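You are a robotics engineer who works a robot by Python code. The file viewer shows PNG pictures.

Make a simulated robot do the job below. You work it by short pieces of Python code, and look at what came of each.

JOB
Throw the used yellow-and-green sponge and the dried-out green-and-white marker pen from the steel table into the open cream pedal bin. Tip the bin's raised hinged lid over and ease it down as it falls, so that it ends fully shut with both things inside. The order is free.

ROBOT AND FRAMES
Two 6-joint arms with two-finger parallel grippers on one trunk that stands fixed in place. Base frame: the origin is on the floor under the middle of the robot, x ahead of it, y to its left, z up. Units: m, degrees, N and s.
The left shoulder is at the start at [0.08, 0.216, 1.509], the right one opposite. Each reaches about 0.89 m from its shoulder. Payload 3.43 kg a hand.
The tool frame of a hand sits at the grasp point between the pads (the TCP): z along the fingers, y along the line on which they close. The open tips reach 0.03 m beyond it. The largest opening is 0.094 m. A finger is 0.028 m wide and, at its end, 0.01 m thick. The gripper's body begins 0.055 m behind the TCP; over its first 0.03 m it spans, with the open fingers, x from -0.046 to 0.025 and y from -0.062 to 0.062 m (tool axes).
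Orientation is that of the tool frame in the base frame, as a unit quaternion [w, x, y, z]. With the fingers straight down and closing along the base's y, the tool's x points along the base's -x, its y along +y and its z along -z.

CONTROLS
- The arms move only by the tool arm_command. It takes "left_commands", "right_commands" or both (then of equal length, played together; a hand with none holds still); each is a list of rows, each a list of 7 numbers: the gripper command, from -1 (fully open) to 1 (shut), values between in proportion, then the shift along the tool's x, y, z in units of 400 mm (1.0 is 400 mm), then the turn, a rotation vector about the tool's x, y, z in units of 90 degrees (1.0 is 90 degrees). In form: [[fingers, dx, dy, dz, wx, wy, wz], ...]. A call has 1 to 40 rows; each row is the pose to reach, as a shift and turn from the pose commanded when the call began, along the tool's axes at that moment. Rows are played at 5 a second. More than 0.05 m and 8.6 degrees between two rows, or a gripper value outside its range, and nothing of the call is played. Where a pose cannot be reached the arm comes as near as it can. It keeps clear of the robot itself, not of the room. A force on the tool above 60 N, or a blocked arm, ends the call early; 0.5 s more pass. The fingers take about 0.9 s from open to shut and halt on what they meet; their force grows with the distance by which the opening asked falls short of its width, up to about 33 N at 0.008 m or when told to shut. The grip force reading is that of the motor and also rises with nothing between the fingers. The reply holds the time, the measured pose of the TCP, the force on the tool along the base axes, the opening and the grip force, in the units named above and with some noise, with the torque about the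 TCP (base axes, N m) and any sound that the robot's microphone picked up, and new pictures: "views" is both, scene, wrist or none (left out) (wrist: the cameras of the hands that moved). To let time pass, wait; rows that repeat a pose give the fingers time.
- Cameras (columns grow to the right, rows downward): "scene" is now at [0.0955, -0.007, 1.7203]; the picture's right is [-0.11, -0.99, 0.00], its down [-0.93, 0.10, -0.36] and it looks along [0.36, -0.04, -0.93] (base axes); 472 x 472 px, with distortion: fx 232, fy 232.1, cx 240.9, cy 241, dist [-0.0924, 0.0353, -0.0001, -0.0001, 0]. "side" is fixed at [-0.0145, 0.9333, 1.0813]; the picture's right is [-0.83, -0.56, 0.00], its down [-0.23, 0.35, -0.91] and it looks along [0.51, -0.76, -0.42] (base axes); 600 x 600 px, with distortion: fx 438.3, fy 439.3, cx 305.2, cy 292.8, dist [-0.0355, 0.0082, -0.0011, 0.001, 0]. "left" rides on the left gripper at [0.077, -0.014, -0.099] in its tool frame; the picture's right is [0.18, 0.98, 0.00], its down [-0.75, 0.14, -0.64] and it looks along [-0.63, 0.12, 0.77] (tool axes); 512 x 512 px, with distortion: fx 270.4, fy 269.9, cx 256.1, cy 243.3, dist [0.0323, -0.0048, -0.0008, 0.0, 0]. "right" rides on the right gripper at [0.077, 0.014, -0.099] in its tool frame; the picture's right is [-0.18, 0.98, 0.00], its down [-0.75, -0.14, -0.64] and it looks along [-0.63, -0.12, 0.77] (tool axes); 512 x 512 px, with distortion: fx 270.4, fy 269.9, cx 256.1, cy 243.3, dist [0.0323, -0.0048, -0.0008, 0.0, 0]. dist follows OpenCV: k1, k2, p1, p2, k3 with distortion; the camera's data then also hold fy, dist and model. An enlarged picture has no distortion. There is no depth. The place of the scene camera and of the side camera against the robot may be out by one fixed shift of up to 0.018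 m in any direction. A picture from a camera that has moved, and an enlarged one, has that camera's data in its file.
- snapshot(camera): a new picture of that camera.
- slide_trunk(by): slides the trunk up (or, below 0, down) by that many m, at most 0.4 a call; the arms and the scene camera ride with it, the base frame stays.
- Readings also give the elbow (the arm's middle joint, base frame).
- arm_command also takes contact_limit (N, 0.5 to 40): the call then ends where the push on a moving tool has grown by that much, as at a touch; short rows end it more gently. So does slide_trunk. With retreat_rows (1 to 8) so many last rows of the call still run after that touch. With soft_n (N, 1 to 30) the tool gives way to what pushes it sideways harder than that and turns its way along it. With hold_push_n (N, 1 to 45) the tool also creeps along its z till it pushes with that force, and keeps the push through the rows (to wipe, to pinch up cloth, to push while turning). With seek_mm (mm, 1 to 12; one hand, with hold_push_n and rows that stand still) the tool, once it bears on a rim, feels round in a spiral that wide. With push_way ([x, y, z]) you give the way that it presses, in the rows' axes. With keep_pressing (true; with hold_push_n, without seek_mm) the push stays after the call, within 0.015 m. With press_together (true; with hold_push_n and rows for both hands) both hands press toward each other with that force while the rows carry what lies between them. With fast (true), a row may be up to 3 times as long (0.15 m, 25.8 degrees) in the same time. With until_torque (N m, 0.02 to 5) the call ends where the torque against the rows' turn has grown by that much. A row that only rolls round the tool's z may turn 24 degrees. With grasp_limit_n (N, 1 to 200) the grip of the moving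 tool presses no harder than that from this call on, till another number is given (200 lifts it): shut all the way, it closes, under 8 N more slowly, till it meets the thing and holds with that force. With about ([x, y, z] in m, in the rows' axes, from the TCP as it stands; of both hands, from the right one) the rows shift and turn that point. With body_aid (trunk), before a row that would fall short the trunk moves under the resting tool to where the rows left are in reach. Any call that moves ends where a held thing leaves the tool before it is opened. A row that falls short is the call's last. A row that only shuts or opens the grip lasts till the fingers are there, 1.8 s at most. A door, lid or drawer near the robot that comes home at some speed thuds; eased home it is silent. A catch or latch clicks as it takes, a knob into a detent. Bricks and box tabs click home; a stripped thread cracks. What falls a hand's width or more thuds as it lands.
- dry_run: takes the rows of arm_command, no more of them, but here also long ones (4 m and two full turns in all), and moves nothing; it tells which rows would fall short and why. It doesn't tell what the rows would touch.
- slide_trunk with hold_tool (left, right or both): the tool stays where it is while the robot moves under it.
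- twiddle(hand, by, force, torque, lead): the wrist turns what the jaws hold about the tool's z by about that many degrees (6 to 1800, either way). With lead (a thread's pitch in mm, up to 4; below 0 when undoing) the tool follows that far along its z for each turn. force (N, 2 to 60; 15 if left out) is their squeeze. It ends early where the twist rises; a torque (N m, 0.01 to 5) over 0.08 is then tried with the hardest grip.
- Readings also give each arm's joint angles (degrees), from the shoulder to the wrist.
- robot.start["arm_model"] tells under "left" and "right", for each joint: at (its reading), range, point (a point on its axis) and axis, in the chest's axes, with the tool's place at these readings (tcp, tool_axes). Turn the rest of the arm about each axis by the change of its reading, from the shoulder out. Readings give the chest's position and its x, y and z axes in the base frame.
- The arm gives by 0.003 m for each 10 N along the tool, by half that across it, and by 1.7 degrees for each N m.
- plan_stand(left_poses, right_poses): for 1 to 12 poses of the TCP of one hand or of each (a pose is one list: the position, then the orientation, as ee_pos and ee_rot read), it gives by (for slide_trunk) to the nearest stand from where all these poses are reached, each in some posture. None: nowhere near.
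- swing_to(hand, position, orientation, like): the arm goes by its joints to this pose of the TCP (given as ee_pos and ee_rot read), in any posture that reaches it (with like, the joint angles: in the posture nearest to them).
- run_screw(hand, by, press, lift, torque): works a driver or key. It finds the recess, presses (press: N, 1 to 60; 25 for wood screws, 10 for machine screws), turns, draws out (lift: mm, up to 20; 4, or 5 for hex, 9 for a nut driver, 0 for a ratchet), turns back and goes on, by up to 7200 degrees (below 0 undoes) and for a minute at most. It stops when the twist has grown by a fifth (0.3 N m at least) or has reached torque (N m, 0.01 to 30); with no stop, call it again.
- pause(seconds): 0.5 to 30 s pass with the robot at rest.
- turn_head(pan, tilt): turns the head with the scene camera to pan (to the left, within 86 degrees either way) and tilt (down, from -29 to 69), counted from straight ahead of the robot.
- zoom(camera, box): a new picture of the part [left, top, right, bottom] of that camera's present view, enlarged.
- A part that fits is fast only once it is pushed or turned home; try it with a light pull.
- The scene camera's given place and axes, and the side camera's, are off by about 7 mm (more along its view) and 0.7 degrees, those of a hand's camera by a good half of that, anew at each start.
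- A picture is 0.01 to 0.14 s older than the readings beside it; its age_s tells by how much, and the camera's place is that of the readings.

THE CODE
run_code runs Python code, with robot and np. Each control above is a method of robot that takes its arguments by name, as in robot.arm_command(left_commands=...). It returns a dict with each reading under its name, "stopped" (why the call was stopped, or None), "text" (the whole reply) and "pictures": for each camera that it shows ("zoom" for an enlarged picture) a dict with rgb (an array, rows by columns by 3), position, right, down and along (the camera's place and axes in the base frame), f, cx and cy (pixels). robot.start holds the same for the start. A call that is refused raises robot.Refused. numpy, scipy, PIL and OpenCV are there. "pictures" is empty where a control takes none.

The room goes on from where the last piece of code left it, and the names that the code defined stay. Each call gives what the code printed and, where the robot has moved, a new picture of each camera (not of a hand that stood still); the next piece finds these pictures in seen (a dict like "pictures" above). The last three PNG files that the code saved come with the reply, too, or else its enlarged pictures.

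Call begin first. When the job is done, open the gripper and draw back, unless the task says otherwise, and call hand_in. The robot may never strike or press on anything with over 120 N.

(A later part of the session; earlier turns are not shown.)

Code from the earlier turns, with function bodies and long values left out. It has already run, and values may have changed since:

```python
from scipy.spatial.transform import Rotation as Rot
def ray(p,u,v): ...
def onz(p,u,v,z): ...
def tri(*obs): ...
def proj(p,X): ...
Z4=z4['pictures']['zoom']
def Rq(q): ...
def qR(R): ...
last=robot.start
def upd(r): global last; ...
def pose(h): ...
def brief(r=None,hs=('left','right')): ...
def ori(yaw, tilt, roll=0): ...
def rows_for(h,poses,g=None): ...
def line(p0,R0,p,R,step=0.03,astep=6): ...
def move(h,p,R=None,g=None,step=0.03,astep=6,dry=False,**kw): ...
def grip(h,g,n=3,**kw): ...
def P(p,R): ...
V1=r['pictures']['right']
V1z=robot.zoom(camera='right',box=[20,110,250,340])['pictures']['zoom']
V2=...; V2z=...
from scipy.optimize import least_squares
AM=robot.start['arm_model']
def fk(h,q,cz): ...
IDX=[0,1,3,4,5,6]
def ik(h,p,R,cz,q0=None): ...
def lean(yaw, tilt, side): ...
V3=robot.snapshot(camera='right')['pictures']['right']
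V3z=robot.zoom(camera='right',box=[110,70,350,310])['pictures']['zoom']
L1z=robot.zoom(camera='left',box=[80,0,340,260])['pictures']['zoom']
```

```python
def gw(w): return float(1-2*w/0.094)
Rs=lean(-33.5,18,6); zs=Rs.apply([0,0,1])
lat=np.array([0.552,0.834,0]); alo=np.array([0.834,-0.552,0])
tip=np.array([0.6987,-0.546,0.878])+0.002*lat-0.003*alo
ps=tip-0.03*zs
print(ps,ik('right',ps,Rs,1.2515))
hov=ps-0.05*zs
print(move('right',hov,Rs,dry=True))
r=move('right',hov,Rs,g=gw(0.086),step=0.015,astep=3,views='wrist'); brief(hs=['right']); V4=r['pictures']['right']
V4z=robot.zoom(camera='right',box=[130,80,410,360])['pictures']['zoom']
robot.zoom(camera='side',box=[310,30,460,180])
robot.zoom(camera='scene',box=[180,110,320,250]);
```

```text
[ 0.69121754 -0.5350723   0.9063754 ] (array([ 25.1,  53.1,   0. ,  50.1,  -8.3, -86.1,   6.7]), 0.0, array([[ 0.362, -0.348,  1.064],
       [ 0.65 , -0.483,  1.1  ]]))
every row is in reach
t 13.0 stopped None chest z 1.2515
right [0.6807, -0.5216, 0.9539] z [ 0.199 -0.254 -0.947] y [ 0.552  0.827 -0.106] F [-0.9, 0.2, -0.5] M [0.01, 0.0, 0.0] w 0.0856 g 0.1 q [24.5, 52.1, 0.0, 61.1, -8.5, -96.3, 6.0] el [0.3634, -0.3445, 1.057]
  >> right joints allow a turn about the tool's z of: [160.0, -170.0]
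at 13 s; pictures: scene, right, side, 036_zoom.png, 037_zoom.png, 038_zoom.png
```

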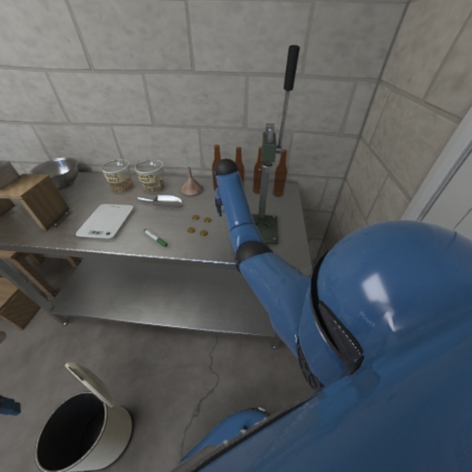

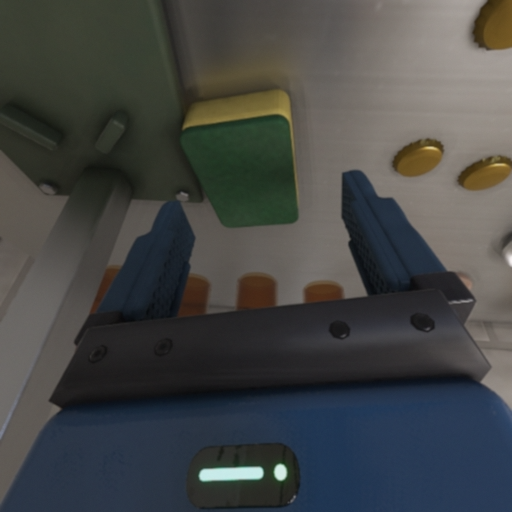

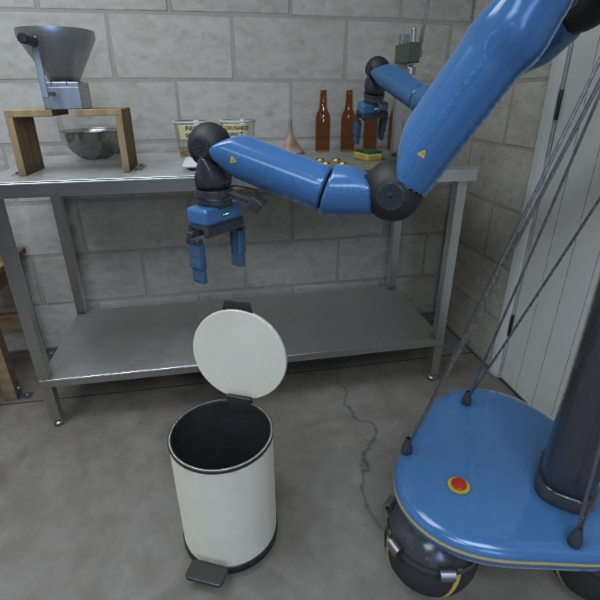

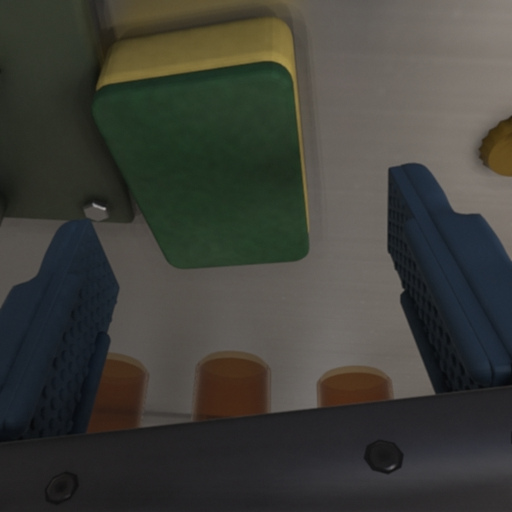

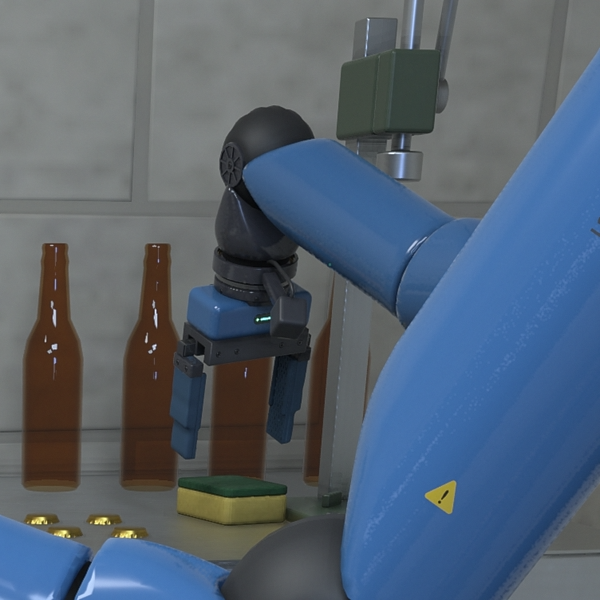

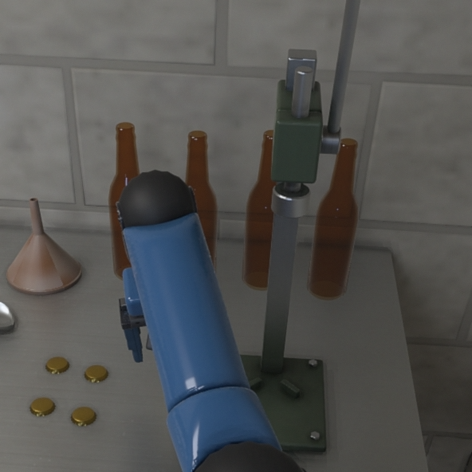

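```python
cs=[tri((V2z,308,291),(V3z,238,221),(V4z,293,62)),tri((V2z,375,408),(V3z,336,330),(V4z,311,259)),tri((V2z,270,437),(V3z,237,350),(V4z,172,269)),tri((V2z,184,334),(V3z,118,260),(V4z,86,90))]
for c in cs: print(c, Rs.inv().apply(c[0]-ps).round(4))
print('bolt',tri((V2z,204,404),(V3z,168,311),(V4z,96,211)))
r=move('right',ps,Rs,step=0.008,contact_limit=4,views='wrist'); brief(hs=['right'])
robot.zoom(camera='side',box=[340,105,410,175]);
```

```text
(array([ 0.6775, -0.497 ,  0.8908]), [0.0007, 0.0007, 0.0001]) [0.0349 0.0257 0.0023]
(array([ 0.7554, -0.5473,  0.8922]), [0.0005, 0.0006, 0.0007]) [-0.0538  0.0266  0.0295]
(array([ 0.7232, -0.603 ,  0.8906]), [0.0007, 0.0004, 0.0005]) [-0.0549 -0.0371  0.0386]
(array([ 0.6428, -0.5469,  0.8939]), [0.0012, 0.0, 0.0012]) [ 0.0372 -0.0351  0.005 ]
bolt (array([ 0.6837, -0.6119,  0.8757]), [0.001, 0.0011, 0.0006])
t 15.3 stopped None chest z 1.2515
right [0.6924, -0.5376, 0.9074] z [ 0.2   -0.252 -0.947] y [ 0.551  0.828 -0.104] F [-1.0, -0.1, 0.6] M [0.0, 0.0, -0.02] w 0.0856 g 0.0 q [25.3, 53.4, 0.0, 50.0, -8.3, -86.5, 6.8] el [0.3619, -0.3497, 1.0636]
  >> right joints allow a turn about the tool's z of: [160.0, -170.0]
at 15 s; pictures: scene, right, side, 041_zoom.png
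```

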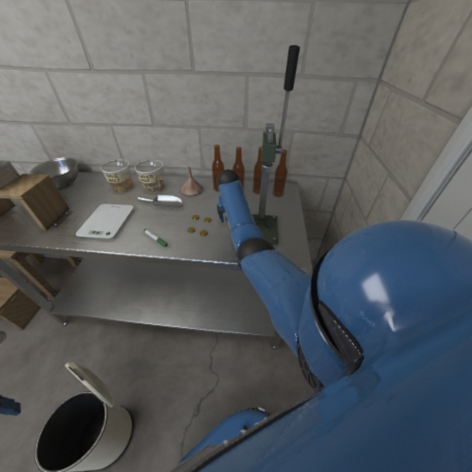

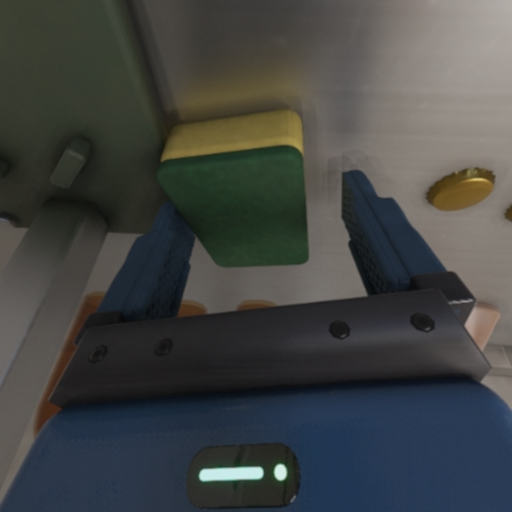

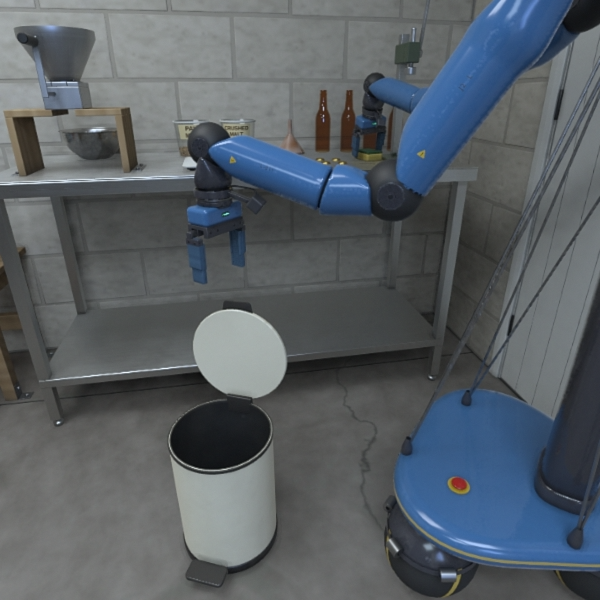

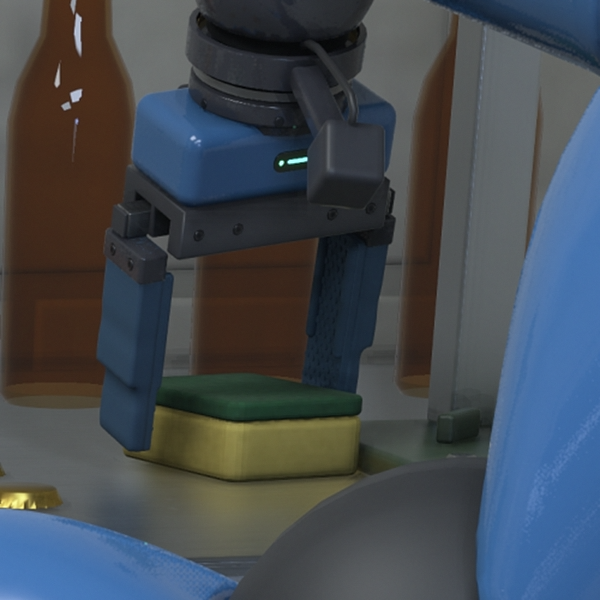

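```python
p,R=pose('right')
r=move('right',p+[0,0,-0.004],R,step=0.002,contact_limit=3); brief(hs=['right'])
r=grip('right',1.0,n=6,grasp_limit_n=10); brief(hs=['right'])
p,R=pose('right')
r=move('right',p-0.04*zs+0.005*lat,R,step=0.008,views='wrist'); brief(hs=['right'])
robot.zoom(camera='side',box=[335,95,415,175]);
```

```text
t 16.4 stopped None chest z 1.2515
right [0.6911, -0.537, 0.9037] z [ 0.2   -0.252 -0.947] y [ 0.551  0.828 -0.104] F [0.0, 0.9, -0.5] M [-0.03, -0.01, 0.01] w 0.0856 g 0.1 q [25.3, 53.2, 0.0, 49.6, -8.3, -85.8, 6.8] el [0.364, -0.349, 1.0666]
  >> right joints allow a turn about the tool's z of: [160.0, -170.0]
t 20.8 stopped None chest z 1.2515
right [0.6922, -0.5381, 0.9039] z [ 0.208 -0.253 -0.945] y [ 0.547  0.831 -0.103] F [-0.1, 0.1, 1.3] M [0.02, 0.02, -0.02] w 0.0463 g 6.9 q [25.4, 52.8, 0.0, 50.4, -8.1, -85.7, 6.4] el [0.3591, -0.3491, 1.0617]
  >> right joints allow a turn about the tool's z of: [160.0, -170.0]
t 22.5 stopped None chest z 1.2515
right [0.686, -0.5224, 0.9416] z [ 0.205 -0.25  -0.946] y [ 0.544  0.833 -0.102] F [-0.4, -0.3, -0.5] M [-0.02, -0.02, -0.01] w 0.0397 g 7.1 q [24.4, 52.0, 0.0, 58.7, -8.3, -93.6, 6.2] el [0.3608, -0.3442, 1.0588]
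  >> right joints allow a turn about the tool's z of: [160.0, -170.0]
at 22 s; pictures: scene, right, side, 046_zoom.png
```

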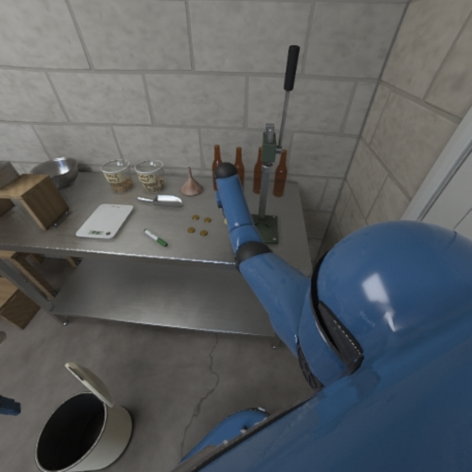

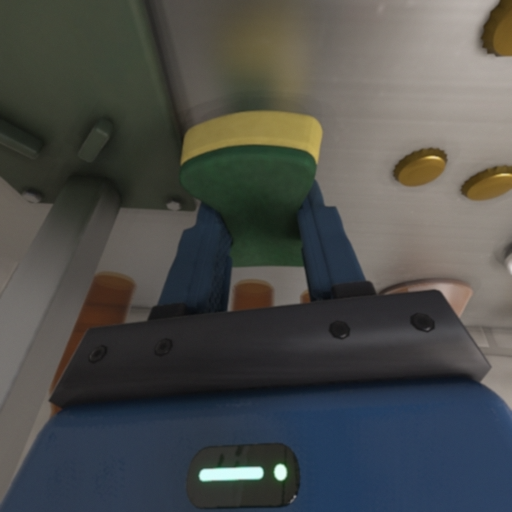

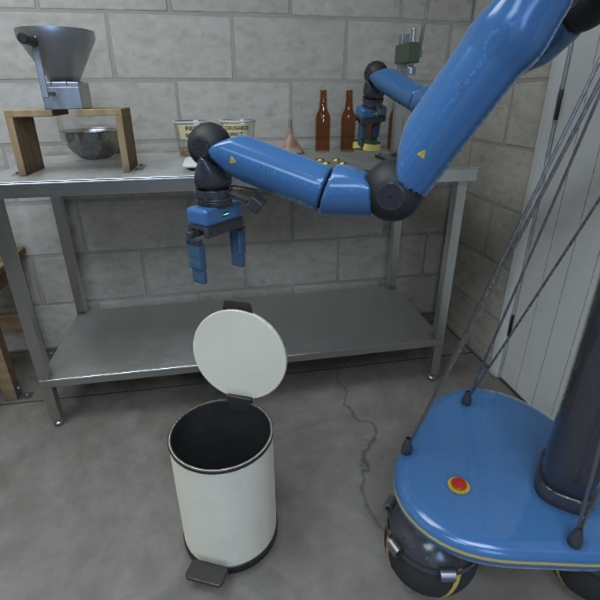

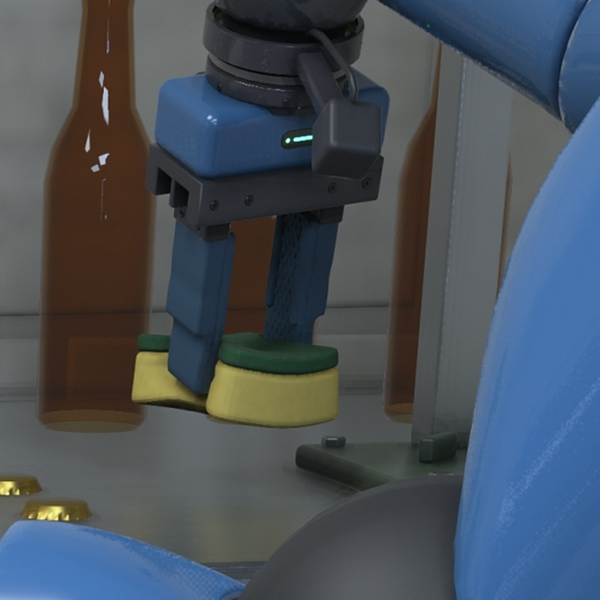

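```python
r=move('right',[0.66,-0.40,0.98],lean(-25,22,4),step=0.02); brief(hs=['right'])
r=move('right',[0.64,-0.22,0.98],ori(0,35),step=0.025); brief(hs=['right'])
tg=([0.50,0.45,0.72],ori(-10,10))
print(move('left',*tg,dry=True))
r=move('left',*tg,views='wrist'); brief(hs=['left']); L2=r['pictures']['left']
L2z=robot.zoom(camera='left',box=[90,0,390,300])['pictures']['zoom']
```

```text
t 24.4 stopped None chest z 1.2515
right [0.6613, -0.4006, 0.9781] z [ 0.312 -0.225 -0.923] y [ 0.429  0.9   -0.074] F [-0.3, 0.6, 1.3] M [-0.01, 0.0, -0.02] w 0.0385 g 7.5 q [14.9, 40.4, 0.0, 88.1, -8.2, -107.0, 5.8] el [0.3344, -0.2846, 1.0008]
  >> right joints allow a turn about the tool's z of: [160.0, -170.0]
t 26.5 stopped None chest z 1.2515
right [0.6394, -0.2186, 0.9796] z [ 0.571 -0.001 -0.821] y [-0.001  1.    -0.003] F [0.0, -0.3, -0.5] M [0.0, 0.01, 0.01] w 0.0385 g 7.4 q [0.5, 26.7, 0.0, 109.7, 0.3, -101.6, -0.4] el [0.2759, -0.2172, 0.9438]
  >> right joints allow a turn about the tool's z of: [170.0, -170.0]
every row is in reach
t 27.8 stopped None chest z 1.2515
left [0.5011, 0.4479, 0.7214] z [ 0.173 -0.031 -0.984] y [ 0.174  0.985 -0.001] F [-0.1, -0.3, 0.7] M [0.0, 0.02, 0.02] w 0.0939 g 0.0 q [31.9, 15.7, 0.0, 82.9, 6.9, -91.1, -41.4] el [0.1898, 0.2854, 0.9155]
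  >> left joints allow a turn about the tool's z of: [130.0, -210.0]
at 28 s; pictures: scene, right, left, side, 052_zoom.png
```

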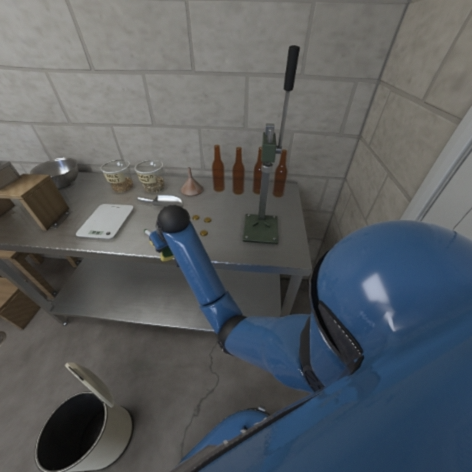

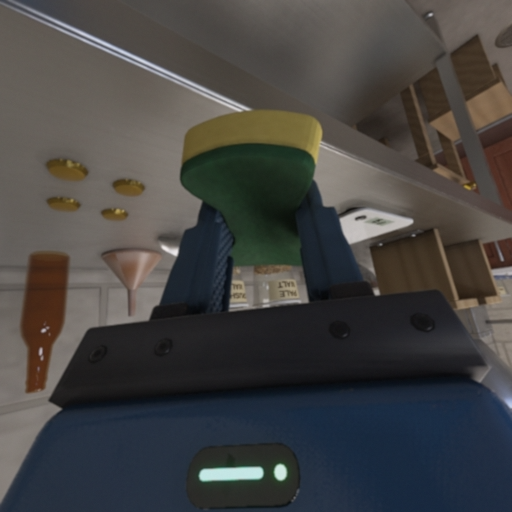

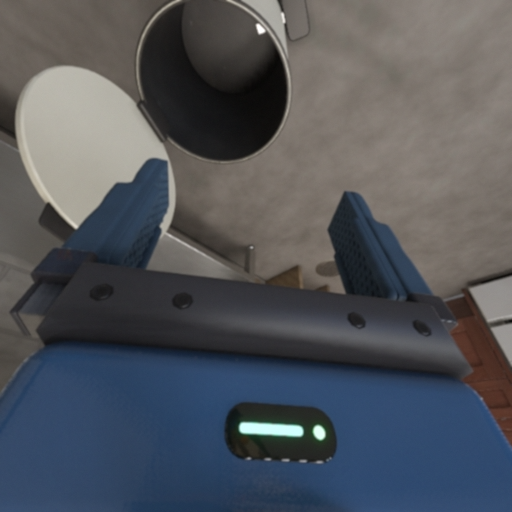

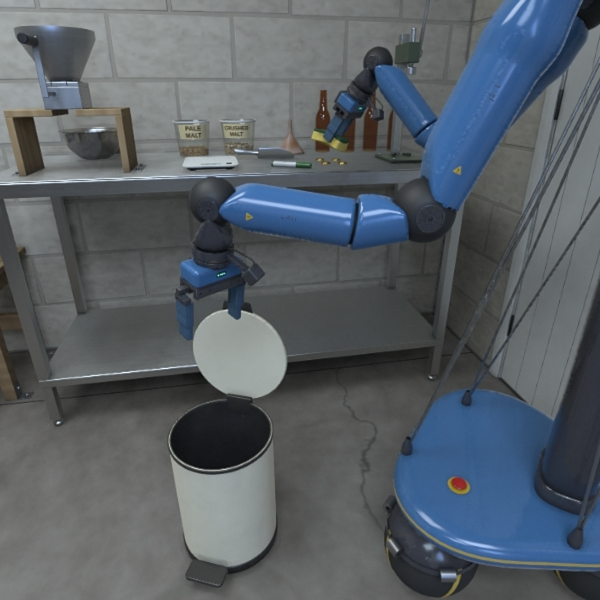

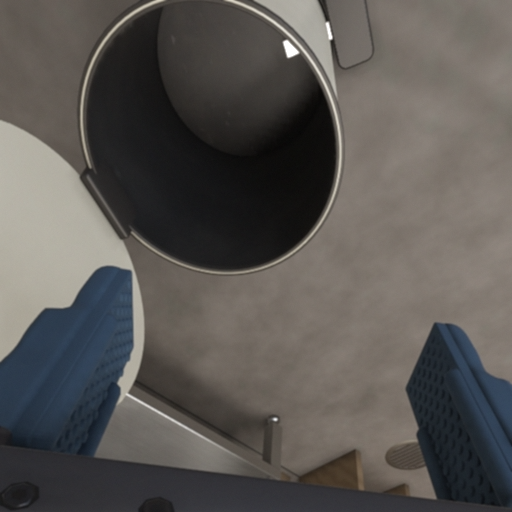

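```python
tg=([0.54,0.20,0.73],ori(20,5))
print(move('left',*tg,dry=True))
r=move('left',*tg,views='wrist'); brief(hs=['left']); L3=r['pictures']['left']
L3z=robot.zoom(camera='left',box=[130,0,430,300])['pictures']['zoom']
tg=([0.60,0.35,0.72],ori(-70,0))
t=move('left',*tg,dry=True);print(t)
if 'every row' in t:
    r=move('left',*tg,views='wrist'); brief(hs=['left']); L4=r['pictures']['left']
    L4z=robot.zoom(camera='left',box=[110,0,410,300])['pictures']['zoom']
```

```text
every row is in reach
t 30.1 stopped None chest z 1.2515
left [0.5379, 0.2017, 0.7274] z [ 0.079  0.034 -0.996] y [-0.341  0.94   0.005] F [-0.8, -0.3, 0.1] M [0.01, 0.02, 0.0] w 0.0939 g 0.1 q [-2.6, 14.0, 0.0, 87.0, -2.2, -96.5, 22.2] el [0.2035, 0.2103, 0.9077]
  >> left joints allow a turn about the tool's z of: [190.0, -150.0]
every row is in reach
t 33.8 stopped None chest z 1.2515
left [0.6007, 0.352, 0.7197] z [ 0.005 -0.006 -1.   ] y [0.941 0.339 0.003] F [0.5, 0.1, 0.4] M [0.01, 0.05, 0.0] w 0.0939 g 0.1 q [14.8, 31.2, 0.0, 59.5, 0.4, -90.4, -85.0] el [0.2895, 0.2728, 0.9588]
  >> left joints allow a turn about the tool's z of: [80.0, -250.0]
at 34 s; pictures: scene, left, side, 056_zoom.png, 059_zoom.png
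```

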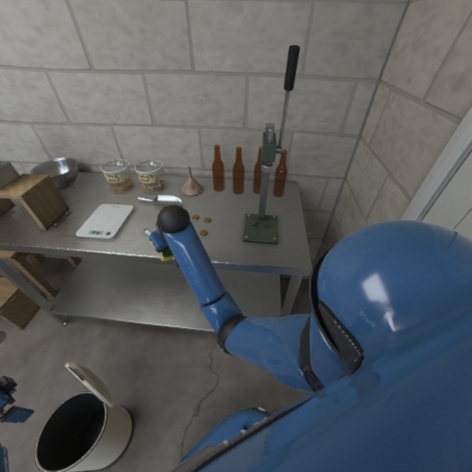

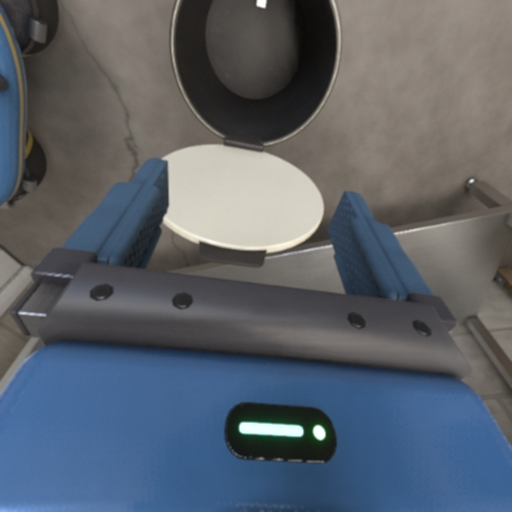

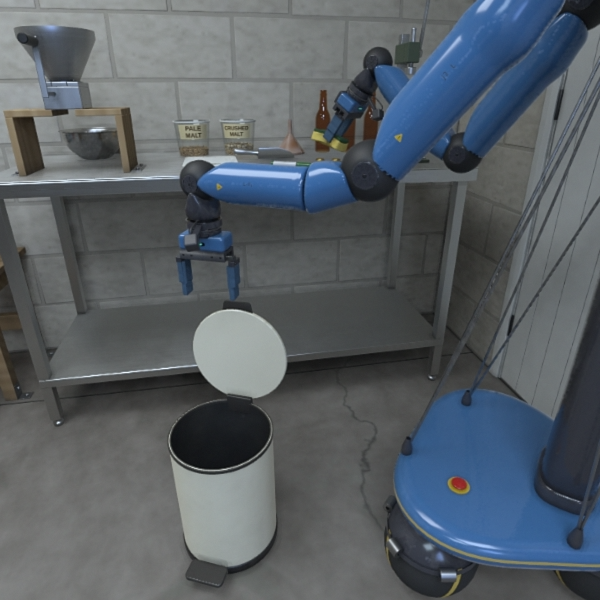

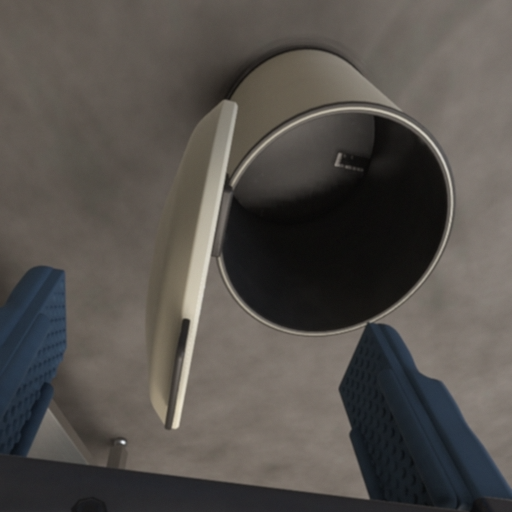

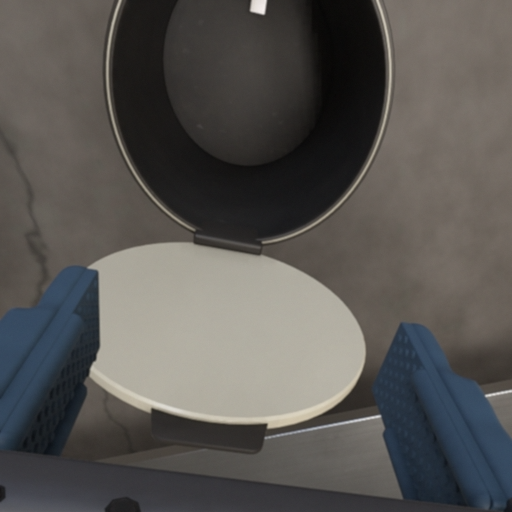

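```python
# hinge block ends, tab corners
print('hinge near',tri((L3z,228,190),(L4z,195,238),(L2z,86,173),(L1z,199,181)))
print('hinge far',tri((L3z,216,255),(L4z,261,250),(L2z,124,236),(L1z,221,259)))
print('tab top near',tri((L3z,186,320),(L4z,152,441),(L1z,40,304)))
print('tab top far',tri((L3z,168,428),(L4z,261,453)))
print('tab root near',tri((L4z,152,409),(L1z,60,276),(Z4,53,256)))
rim={'L1z':(L1z,[(336,26),(466,180),(335,319),(205,170),(250,62),(430,75),(428,277),(252,286)]),
'L3z':(L3z,[(350,107),(451,200),(320,333),(262,143),(420,128),(425,280),(240,301)]),
'L4z':(L4z,[(108,75),(390,70),(150,193),(350,187),(118,5),(378,5)]),
'L2z':(L2z,[(83,110),(340,160),(230,271),(110,35),(300,43),(310,236),(160,253)]),
'Z4':(Z4,[(290,43),(423,200),(290,353),(158,185)])}
def f(x):
    return [np.linalg.norm(onz(p,u,v,x[2])[:2]-x[:2])-x[3] for p,uvs in rim.values() for u,v in uvs]
s=least_squares(f,[0.59,0.37,0.36,0.11]);print(s.x,np.round(s.fun,4))
rimfit=s.x
```

```text
hinge near (array([0.6015, 0.2495, 0.3518]), [0.0013, 0.001, 0.0006, 0.0027])
hinge far (array([0.6638, 0.2721, 0.3549]), [0.0009, 0.0003, 0.0017, 0.0022])
tab top near (array([0.6101, 0.217 , 0.6029]), [0.0101, 0.0052, 0.0063])
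tab top far (array([0.6752, 0.2435, 0.6097]), [0.0007, 0.0007])
tab root near (array([0.6073, 0.2205, 0.5841]), [0.0007, 0.002, 0.0014])
[0.59182936 0.37124688 0.34276866 0.1188879 ] [ 0.0005  0.0021  0.0002 -0.003  -0.0019  0.0007  0.0017 -0.0005  0.0008
 -0.0019 -0.0007  0.0029  0.0007  0.0014  0.0012  0.     -0.0005 -0.0003
 -0.0029  0.0008 -0.0009 -0.0002 -0.0008  0.     -0.0008 -0.0001  0.0006
  0.0022 -0.0006 -0.0021  0.0005  0.001 ]
at 34 s; pictures: none, as the robot has not moved
```

```python
tg=([0.36,0.72,0.95],ori(30,20))
t=move('left',*tg,dry=True);print(t)
if 'every row' in t:
    r=move('left',*tg,step=0.04,astep=8); brief(hs=['left'])
Rd=ori(38,42)
print(ik('right',[0.572,0.365,0.38],Rd,0.75,[-50,50,0,40,0,-40,0]))
p0,R0=pose('right')
path=line(p0,R0,[0.60,0.05,0.96],ori(25,40),0.025)+line(np.array([0.60,0.05,0.96]),ori(25,40),[0.572,0.365,0.88],Rd,0.025)
rows=rows_for('right',path); t=robot.dry_run(right_commands=rows)['text'];print(len(rows),t)
if 'every row' in t:
    r=upd(robot.arm_command(right_commands=rows)); brief()
upd(robot.turn_head(pan=30,tilt=55));
```

```text
every row is in reach
t 36.9 stopped None chest z 1.2515
left [0.3581, 0.7152, 0.9516] z [ 0.293  0.169 -0.941] y [-0.505  0.863 -0.002] F [0.3, 0.0, 0.0] M [0.0, -0.04, 0.0] w 0.0939 g 0.3 q [64.8, 35.7, 0.0, 92.4, 12.0, -111.2, -28.5] el [0.1844, 0.4325, 0.9786]
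  >> left joints allow a turn about the tool's z of: [140.0, -200.0]
(array([-52.2,  52.1,   0. ,  40. , -12.1, -51.7,  18.2]), 0.0, array([[0.269, 0.029, 0.557],
       [0.464, 0.281, 0.532]]))
25 every row is in reach
t 42.4 stopped None chest z 1.2515
left [0.3578, 0.7149, 0.9518] z [ 0.295  0.169 -0.94 ] y [-0.502  0.865 -0.002] F [0.0, 1.0, 0.0] M [0.0, 0.0, 0.01] w 0.0939 g 0.1 q [64.8, 35.6, 0.0, 92.5, 11.9, -111.2, -28.6] el [0.1844, 0.4325, 0.9786]
right [0.5701, 0.3646, 0.8825] z [ 0.53   0.415 -0.74 ] y [-0.615  0.789  0.002] F [0.2, 0.8, -0.6] M [-0.03, -0.01, -0.02] w 0.0385 g 7.4 q [-52.4, 51.5, 0.0, 41.6, -12.0, -52.2, 18.2] el [0.2664, 0.0263, 1.0543]
  >> right joints allow a turn about the tool's z of: [150.0, -190.0]
at 44 s; pictures: scene, right, left, side
```

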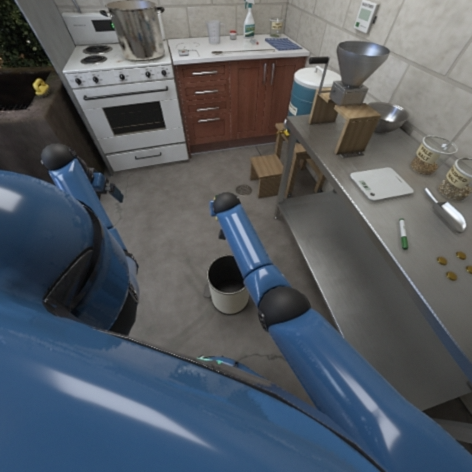

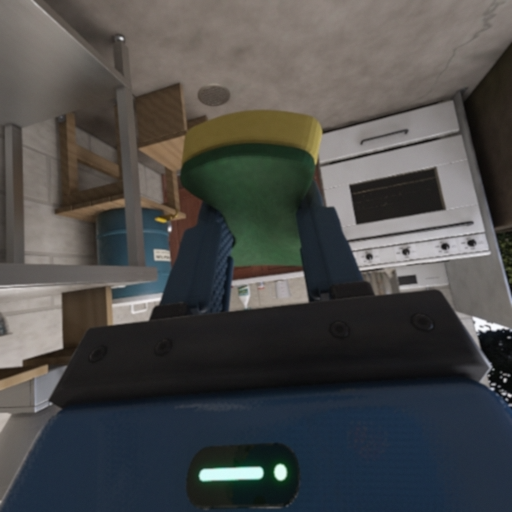

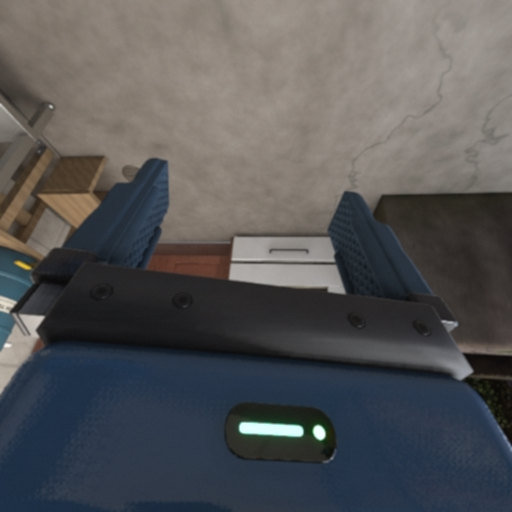

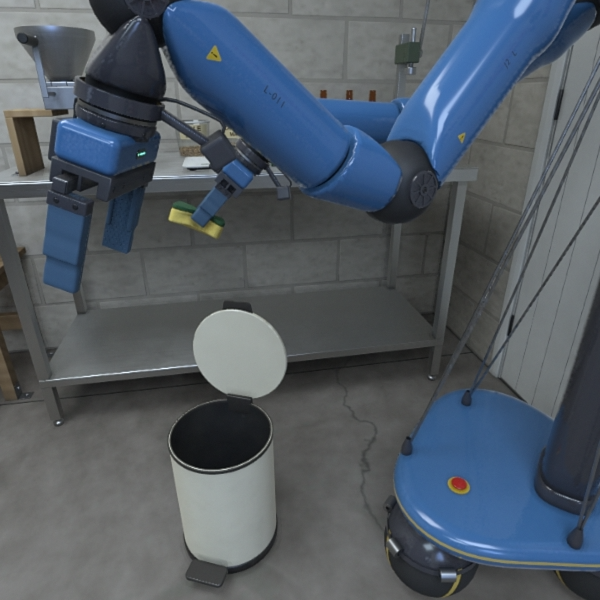

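```python
r=upd(robot.slide_trunk(by=-0.25)); brief()
tg=([0.08,0.72,0.68],ori(70,20))
t=move('left',*tg,dry=True);print(t)
if 'every row' in t:
    r=move('left',*tg,step=0.04,astep=8); brief(hs=['left'])
r=upd(robot.slide_trunk(by=-0.10,contact_limit=8)); brief()
robot.zoom(camera='side',box=[130,230,380,480]);
robot.zoom(camera='scene',box=[140,190,340,390]);
```

```text
t 47.8 stopped None chest z 0.9998
left [0.3574, 0.7156, 0.7011] z [ 0.293  0.177 -0.94 ] y [-0.505  0.863  0.005] F [-0.2, 0.5, -0.1] M [-0.02, 0.04, -0.02] w 0.0939 g 0.0 q [64.8, 35.4, 0.0, 92.9, 11.7, -111.0, -28.7] el [0.1823, 0.4323, 0.7242]
right [0.5719, 0.3651, 0.6324] z [ 0.529  0.417 -0.739] y [-0.617  0.787  0.003] F [0.1, -0.3, 0.3] M [0.0, -0.02, -0.01] w 0.0385 g 7.7 q [-52.3, 51.5, 0.0, 41.9, -11.9, -52.4, 18.1] el [0.2688, 0.0257, 0.8017]
every row is in reach
t 49.7 stopped None chest z 0.9998
left [0.0812, 0.7192, 0.6783] z [ 0.125  0.317 -0.94 ] y [-0.938  0.347 -0.007] F [0.6, 0.0, 0.2] M [-0.02, -0.02, 0.04] w 0.0939 g 0.1 q [93.1, 23.9, 0.0, 108.8, 8.9, -114.2, -18.2] el [0.0696, 0.3965, 0.6839]
  >> left joints allow a turn about the tool's z of: [150.0, -190.0]
t 56.4 stopped None chest z 0.9016
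left [0.082, 0.7207, 0.5794] z [ 0.122  0.318 -0.94 ] y [-0.938  0.347 -0.004] F [-0.4, -0.1, 0.4] M [-0.01, -0.02, -0.01] w 0.0939 g 0.0 q [93.0, 24.1, 0.0, 108.7, 8.8, -114.3, -18.3] el [0.0679, 0.3959, 0.584]
right [0.5714, 0.3662, 0.5315] z [ 0.528  0.419 -0.739] y [-0.617  0.787  0.004] F [-0.6, 0.9, -0.2] M [0.01, 0.01, 0.04] w 0.0385 g 7.9 q [-52.3, 51.5, 0.0, 41.7, -11.9, -52.3, 18.1] el [0.271, 0.0283, 0.7016]
at 56 s; pictures: scene, right, left, side, 071_zoom.png, 072_zoom.png
```

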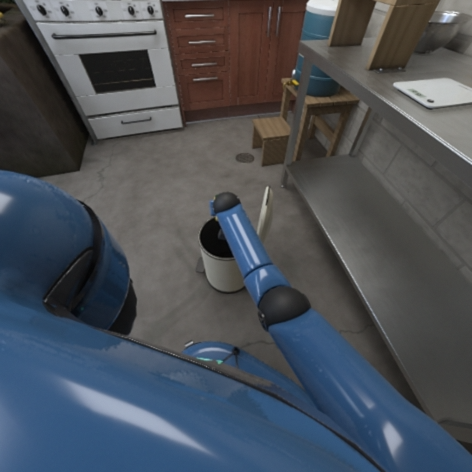

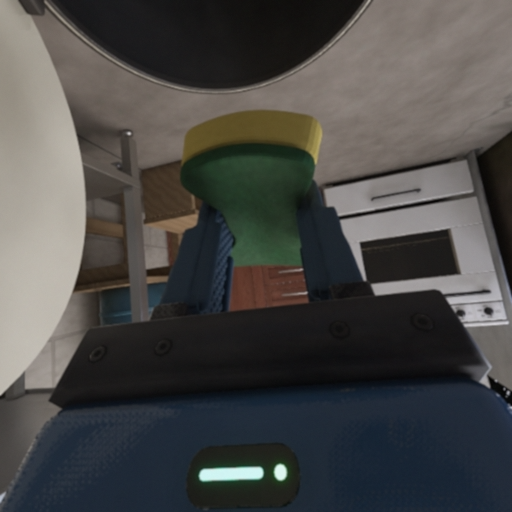

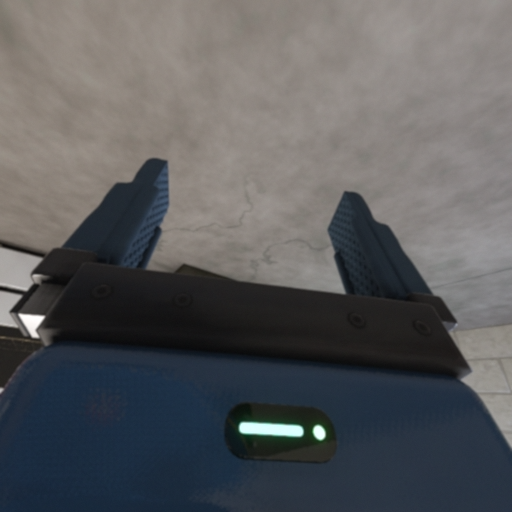

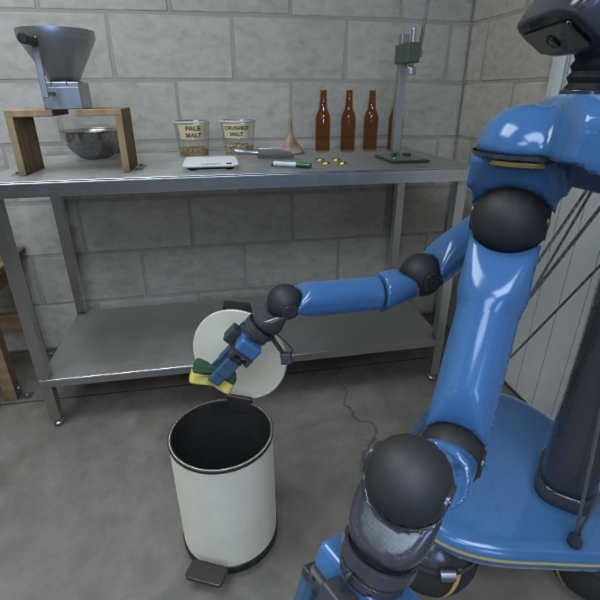

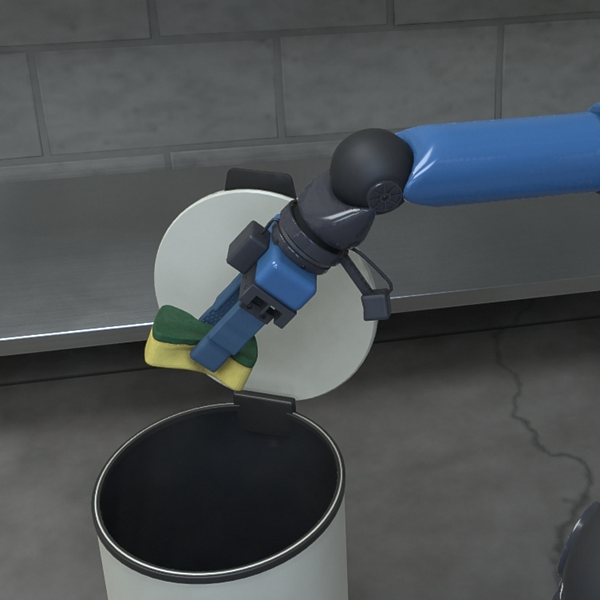

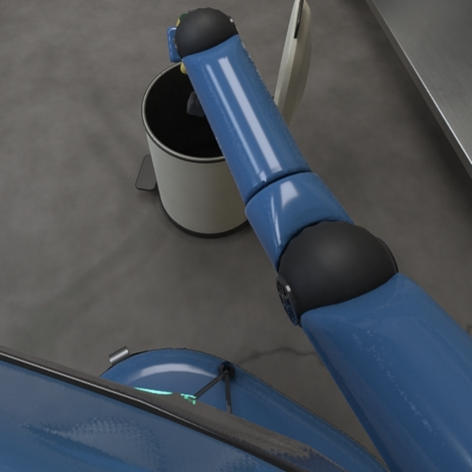

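```python
r=upd(robot.slide_trunk(by=-0.14,contact_limit=5)); brief()
robot.zoom(camera='side',box=[130,270,380,520]);
```

```text
t 65.6 stopped None chest z 0.7609
left [0.0822, 0.7205, 0.4389] z [ 0.122  0.318 -0.94 ] y [-0.938  0.347 -0.004] F [0.3, 0.0, 0.3] M [-0.01, -0.01, -0.03] w 0.0939 g 0.0 q [93.0, 23.9, 0.0, 108.5, 8.8, -114.0, -18.3] el [0.071, 0.3966, 0.4428]
right [0.5709, 0.3653, 0.3927] z [ 0.531  0.417 -0.738] y [-0.616  0.788  0.002] F [0.1, 0.1, 0.5] M [-0.02, 0.04, 0.05] w 0.0385 g 7.9 q [-52.3, 51.5, 0.0, 41.4, -12.0, -51.9, 18.2] el [0.2673, 0.0262, 0.5634]
at 66 s; pictures: scene, right, left, side, 075_zoom.png
```

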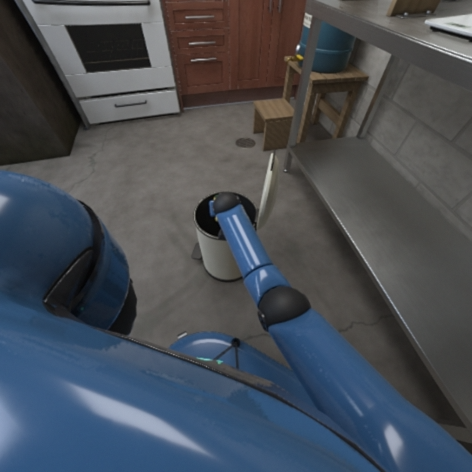

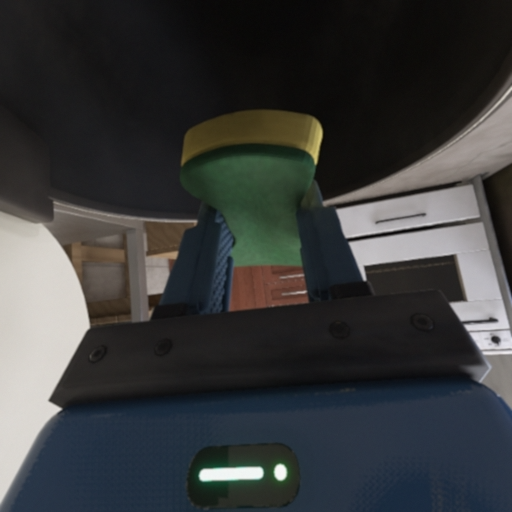

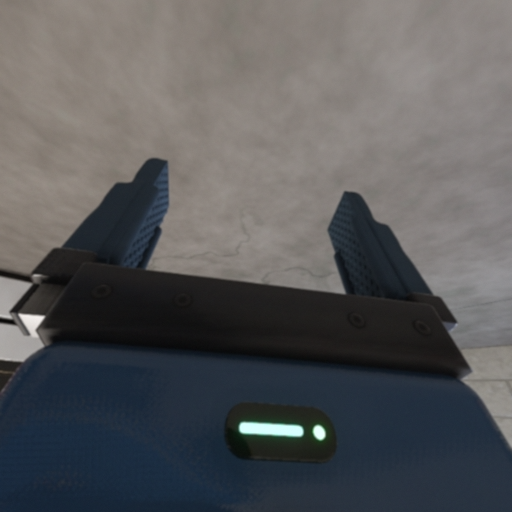

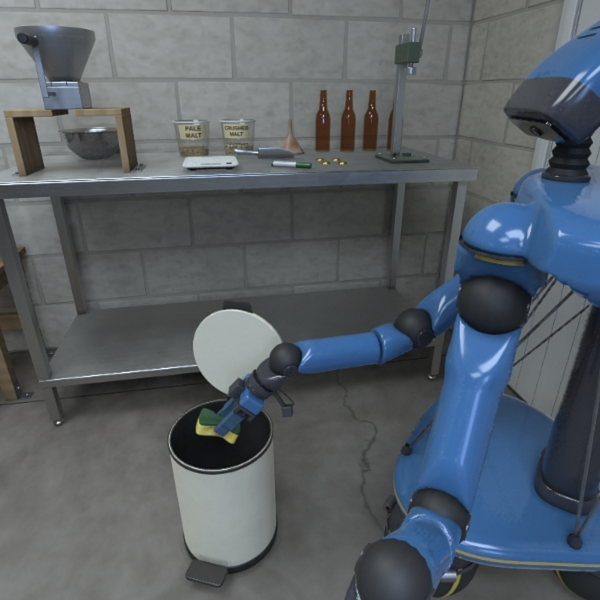

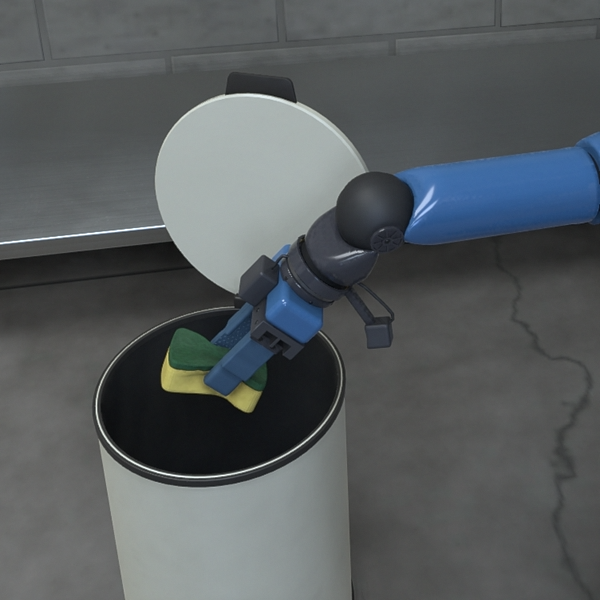

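```python
r=grip('right',-1.0,n=6); brief(hs=['right'])
robot.zoom(camera='side',box=[130,270,380,520]);
r=upd(robot.slide_trunk(by=0.25)); brief(hs=['right'])
```

```text
t 67.6 stopped None chest z 0.7609
right [0.5709, 0.3644, 0.3917] z [ 0.531  0.415 -0.739] y [-0.618  0.787 -0.002] F [0.5, 0.2, -0.4] M [0.0, 0.02, 0.0] w 0.0938 g 0.1 q [-52.4, 51.4, 0.0, 41.6, -12.4, -52.3, 18.2] el [0.2656, 0.0267, 0.5638]
  >> right joints allow a turn about the tool's z of: [150.0, -190.0]
  >> heard: thud
t 71.2 stopped None chest z 1.0054
right [0.5704, 0.3658, 0.6416] z [ 0.531  0.415 -0.739] y [-0.618  0.787 -0.002] F [-0.9, 0.2, -1.0] M [-0.02, 0.04, 0.02] w 0.0938 g 0.1 q [-52.4, 51.3, 0.0, 42.6, -12.3, -53.2, 18.0] el [0.2655, 0.0272, 0.8112]
at 71 s; pictures: scene, right, left, side, 078_zoom.png
```

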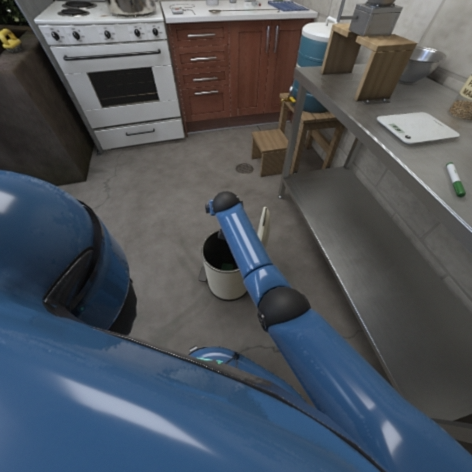

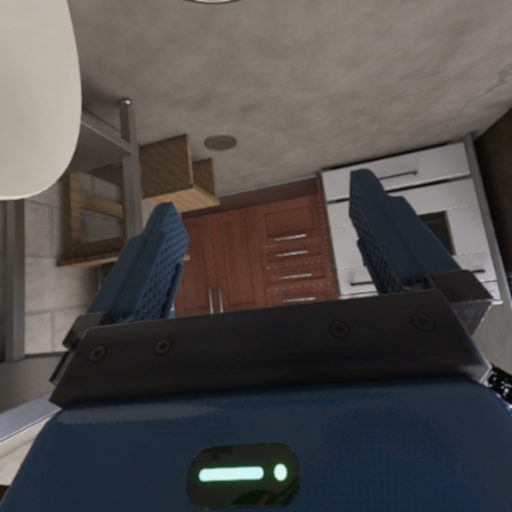

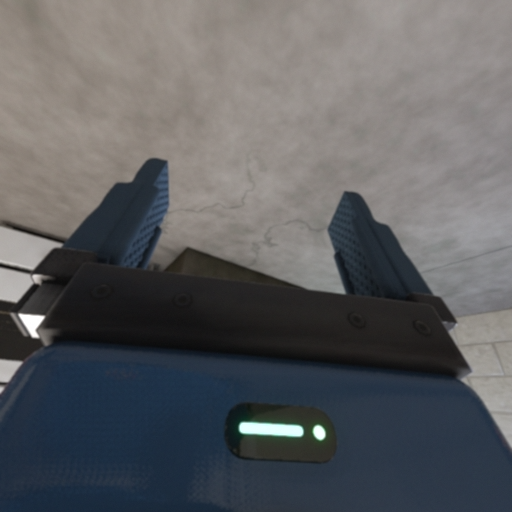

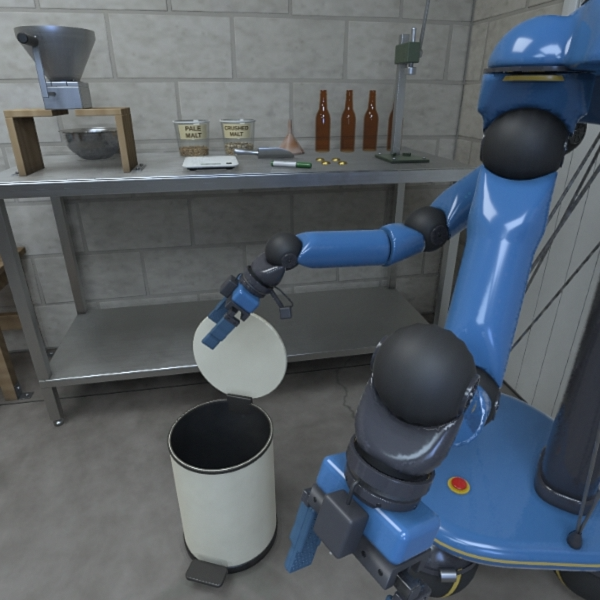

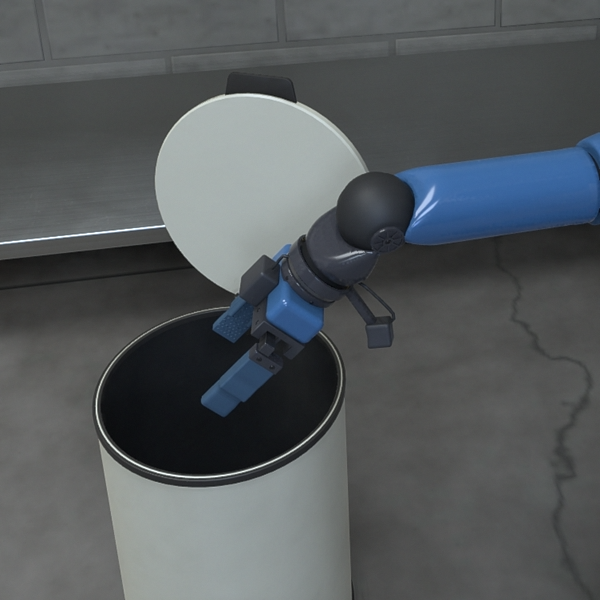

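```python
tg=([-0.05,0.70,0.66],ori(104,20))
t=move('left',*tg,dry=True);print(t)
if 'every row' in t:
    r=move('left',*tg,step=0.04,astep=8)
r=upd(robot.slide_trunk(by=0.23)); brief()
p0,R0=pose('right')
path=line(p0,R0,[0.62,0.08,0.97],ori(25,35),0.035)+line(np.array([0.62,0.08,0.97]),ori(25,35),[0.74,-0.19,0.98],ori(10,25),0.03)
rows=rows_for('right',path); t=robot.dry_run(right_commands=rows)['text'];print(len(rows),t)
if 'every row' in t:
    r=upd(robot.arm_command(right_commands=rows,views='wrist')); brief(); M1=r['pictures']['right']
    M1z=robot.zoom(camera='right',box=[110,40,370,300])['pictures']['zoom']
upd(robot.turn_head(pan=-10,tilt=45));
```

```text
every row is in reach
t 76.1 stopped None chest z 1.2377
left [-0.0501, 0.7, 0.8913] z [-0.091  0.328 -0.94 ] y [-0.969 -0.246  0.008] F [-0.9, -1.0, -0.4] M [0.01, 0.01, 0.04] w 0.0939 g 0.1 q [105.1, 20.6, 0.0, 108.9, -0.2, -109.4, -1.1] el [0.04, 0.3713, 0.9127]
right [0.5714, 0.365, 0.8727] z [ 0.531  0.415 -0.739] y [-0.618  0.787 -0.002] F [-0.4, -0.3, -0.3] M [0.04, 0.0, 0.04] w 0.0938 g 0.1 q [-52.4, 51.5, 0.0, 42.1, -12.3, -52.8, 18.1] el [0.2673, 0.0276, 1.0424]
19 every row is in reach
t 80.5 stopped None chest z 1.2377
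left [-0.0507, 0.6989, 0.8918] z [-0.091  0.328 -0.94 ] y [-0.969 -0.246  0.008] F [-0.1, -0.1, -0.1] M [-0.02, 0.01, -0.01] w 0.0939 g 0.0 q [105.1, 20.6, 0.0, 108.9, -0.2, -109.5, -1.1] el [0.04, 0.3713, 0.9127]
right [0.74, -0.1875, 0.979] z [ 0.413  0.072 -0.908] y [-0.175  0.985 -0.002] F [0.5, 0.0, 0.7] M [-0.02, 0.0, -0.02] w 0.0938 g 0.0 q [-1.2, 47.0, 0.0, 77.0, 3.7, -99.4, -7.5] el [0.3718, -0.2101, 1.0189]
  >> right joints allow a turn about the tool's z of: [180.0, -160.0]
at 82 s; pictures: scene, right, left, side, 086_zoom.png
```

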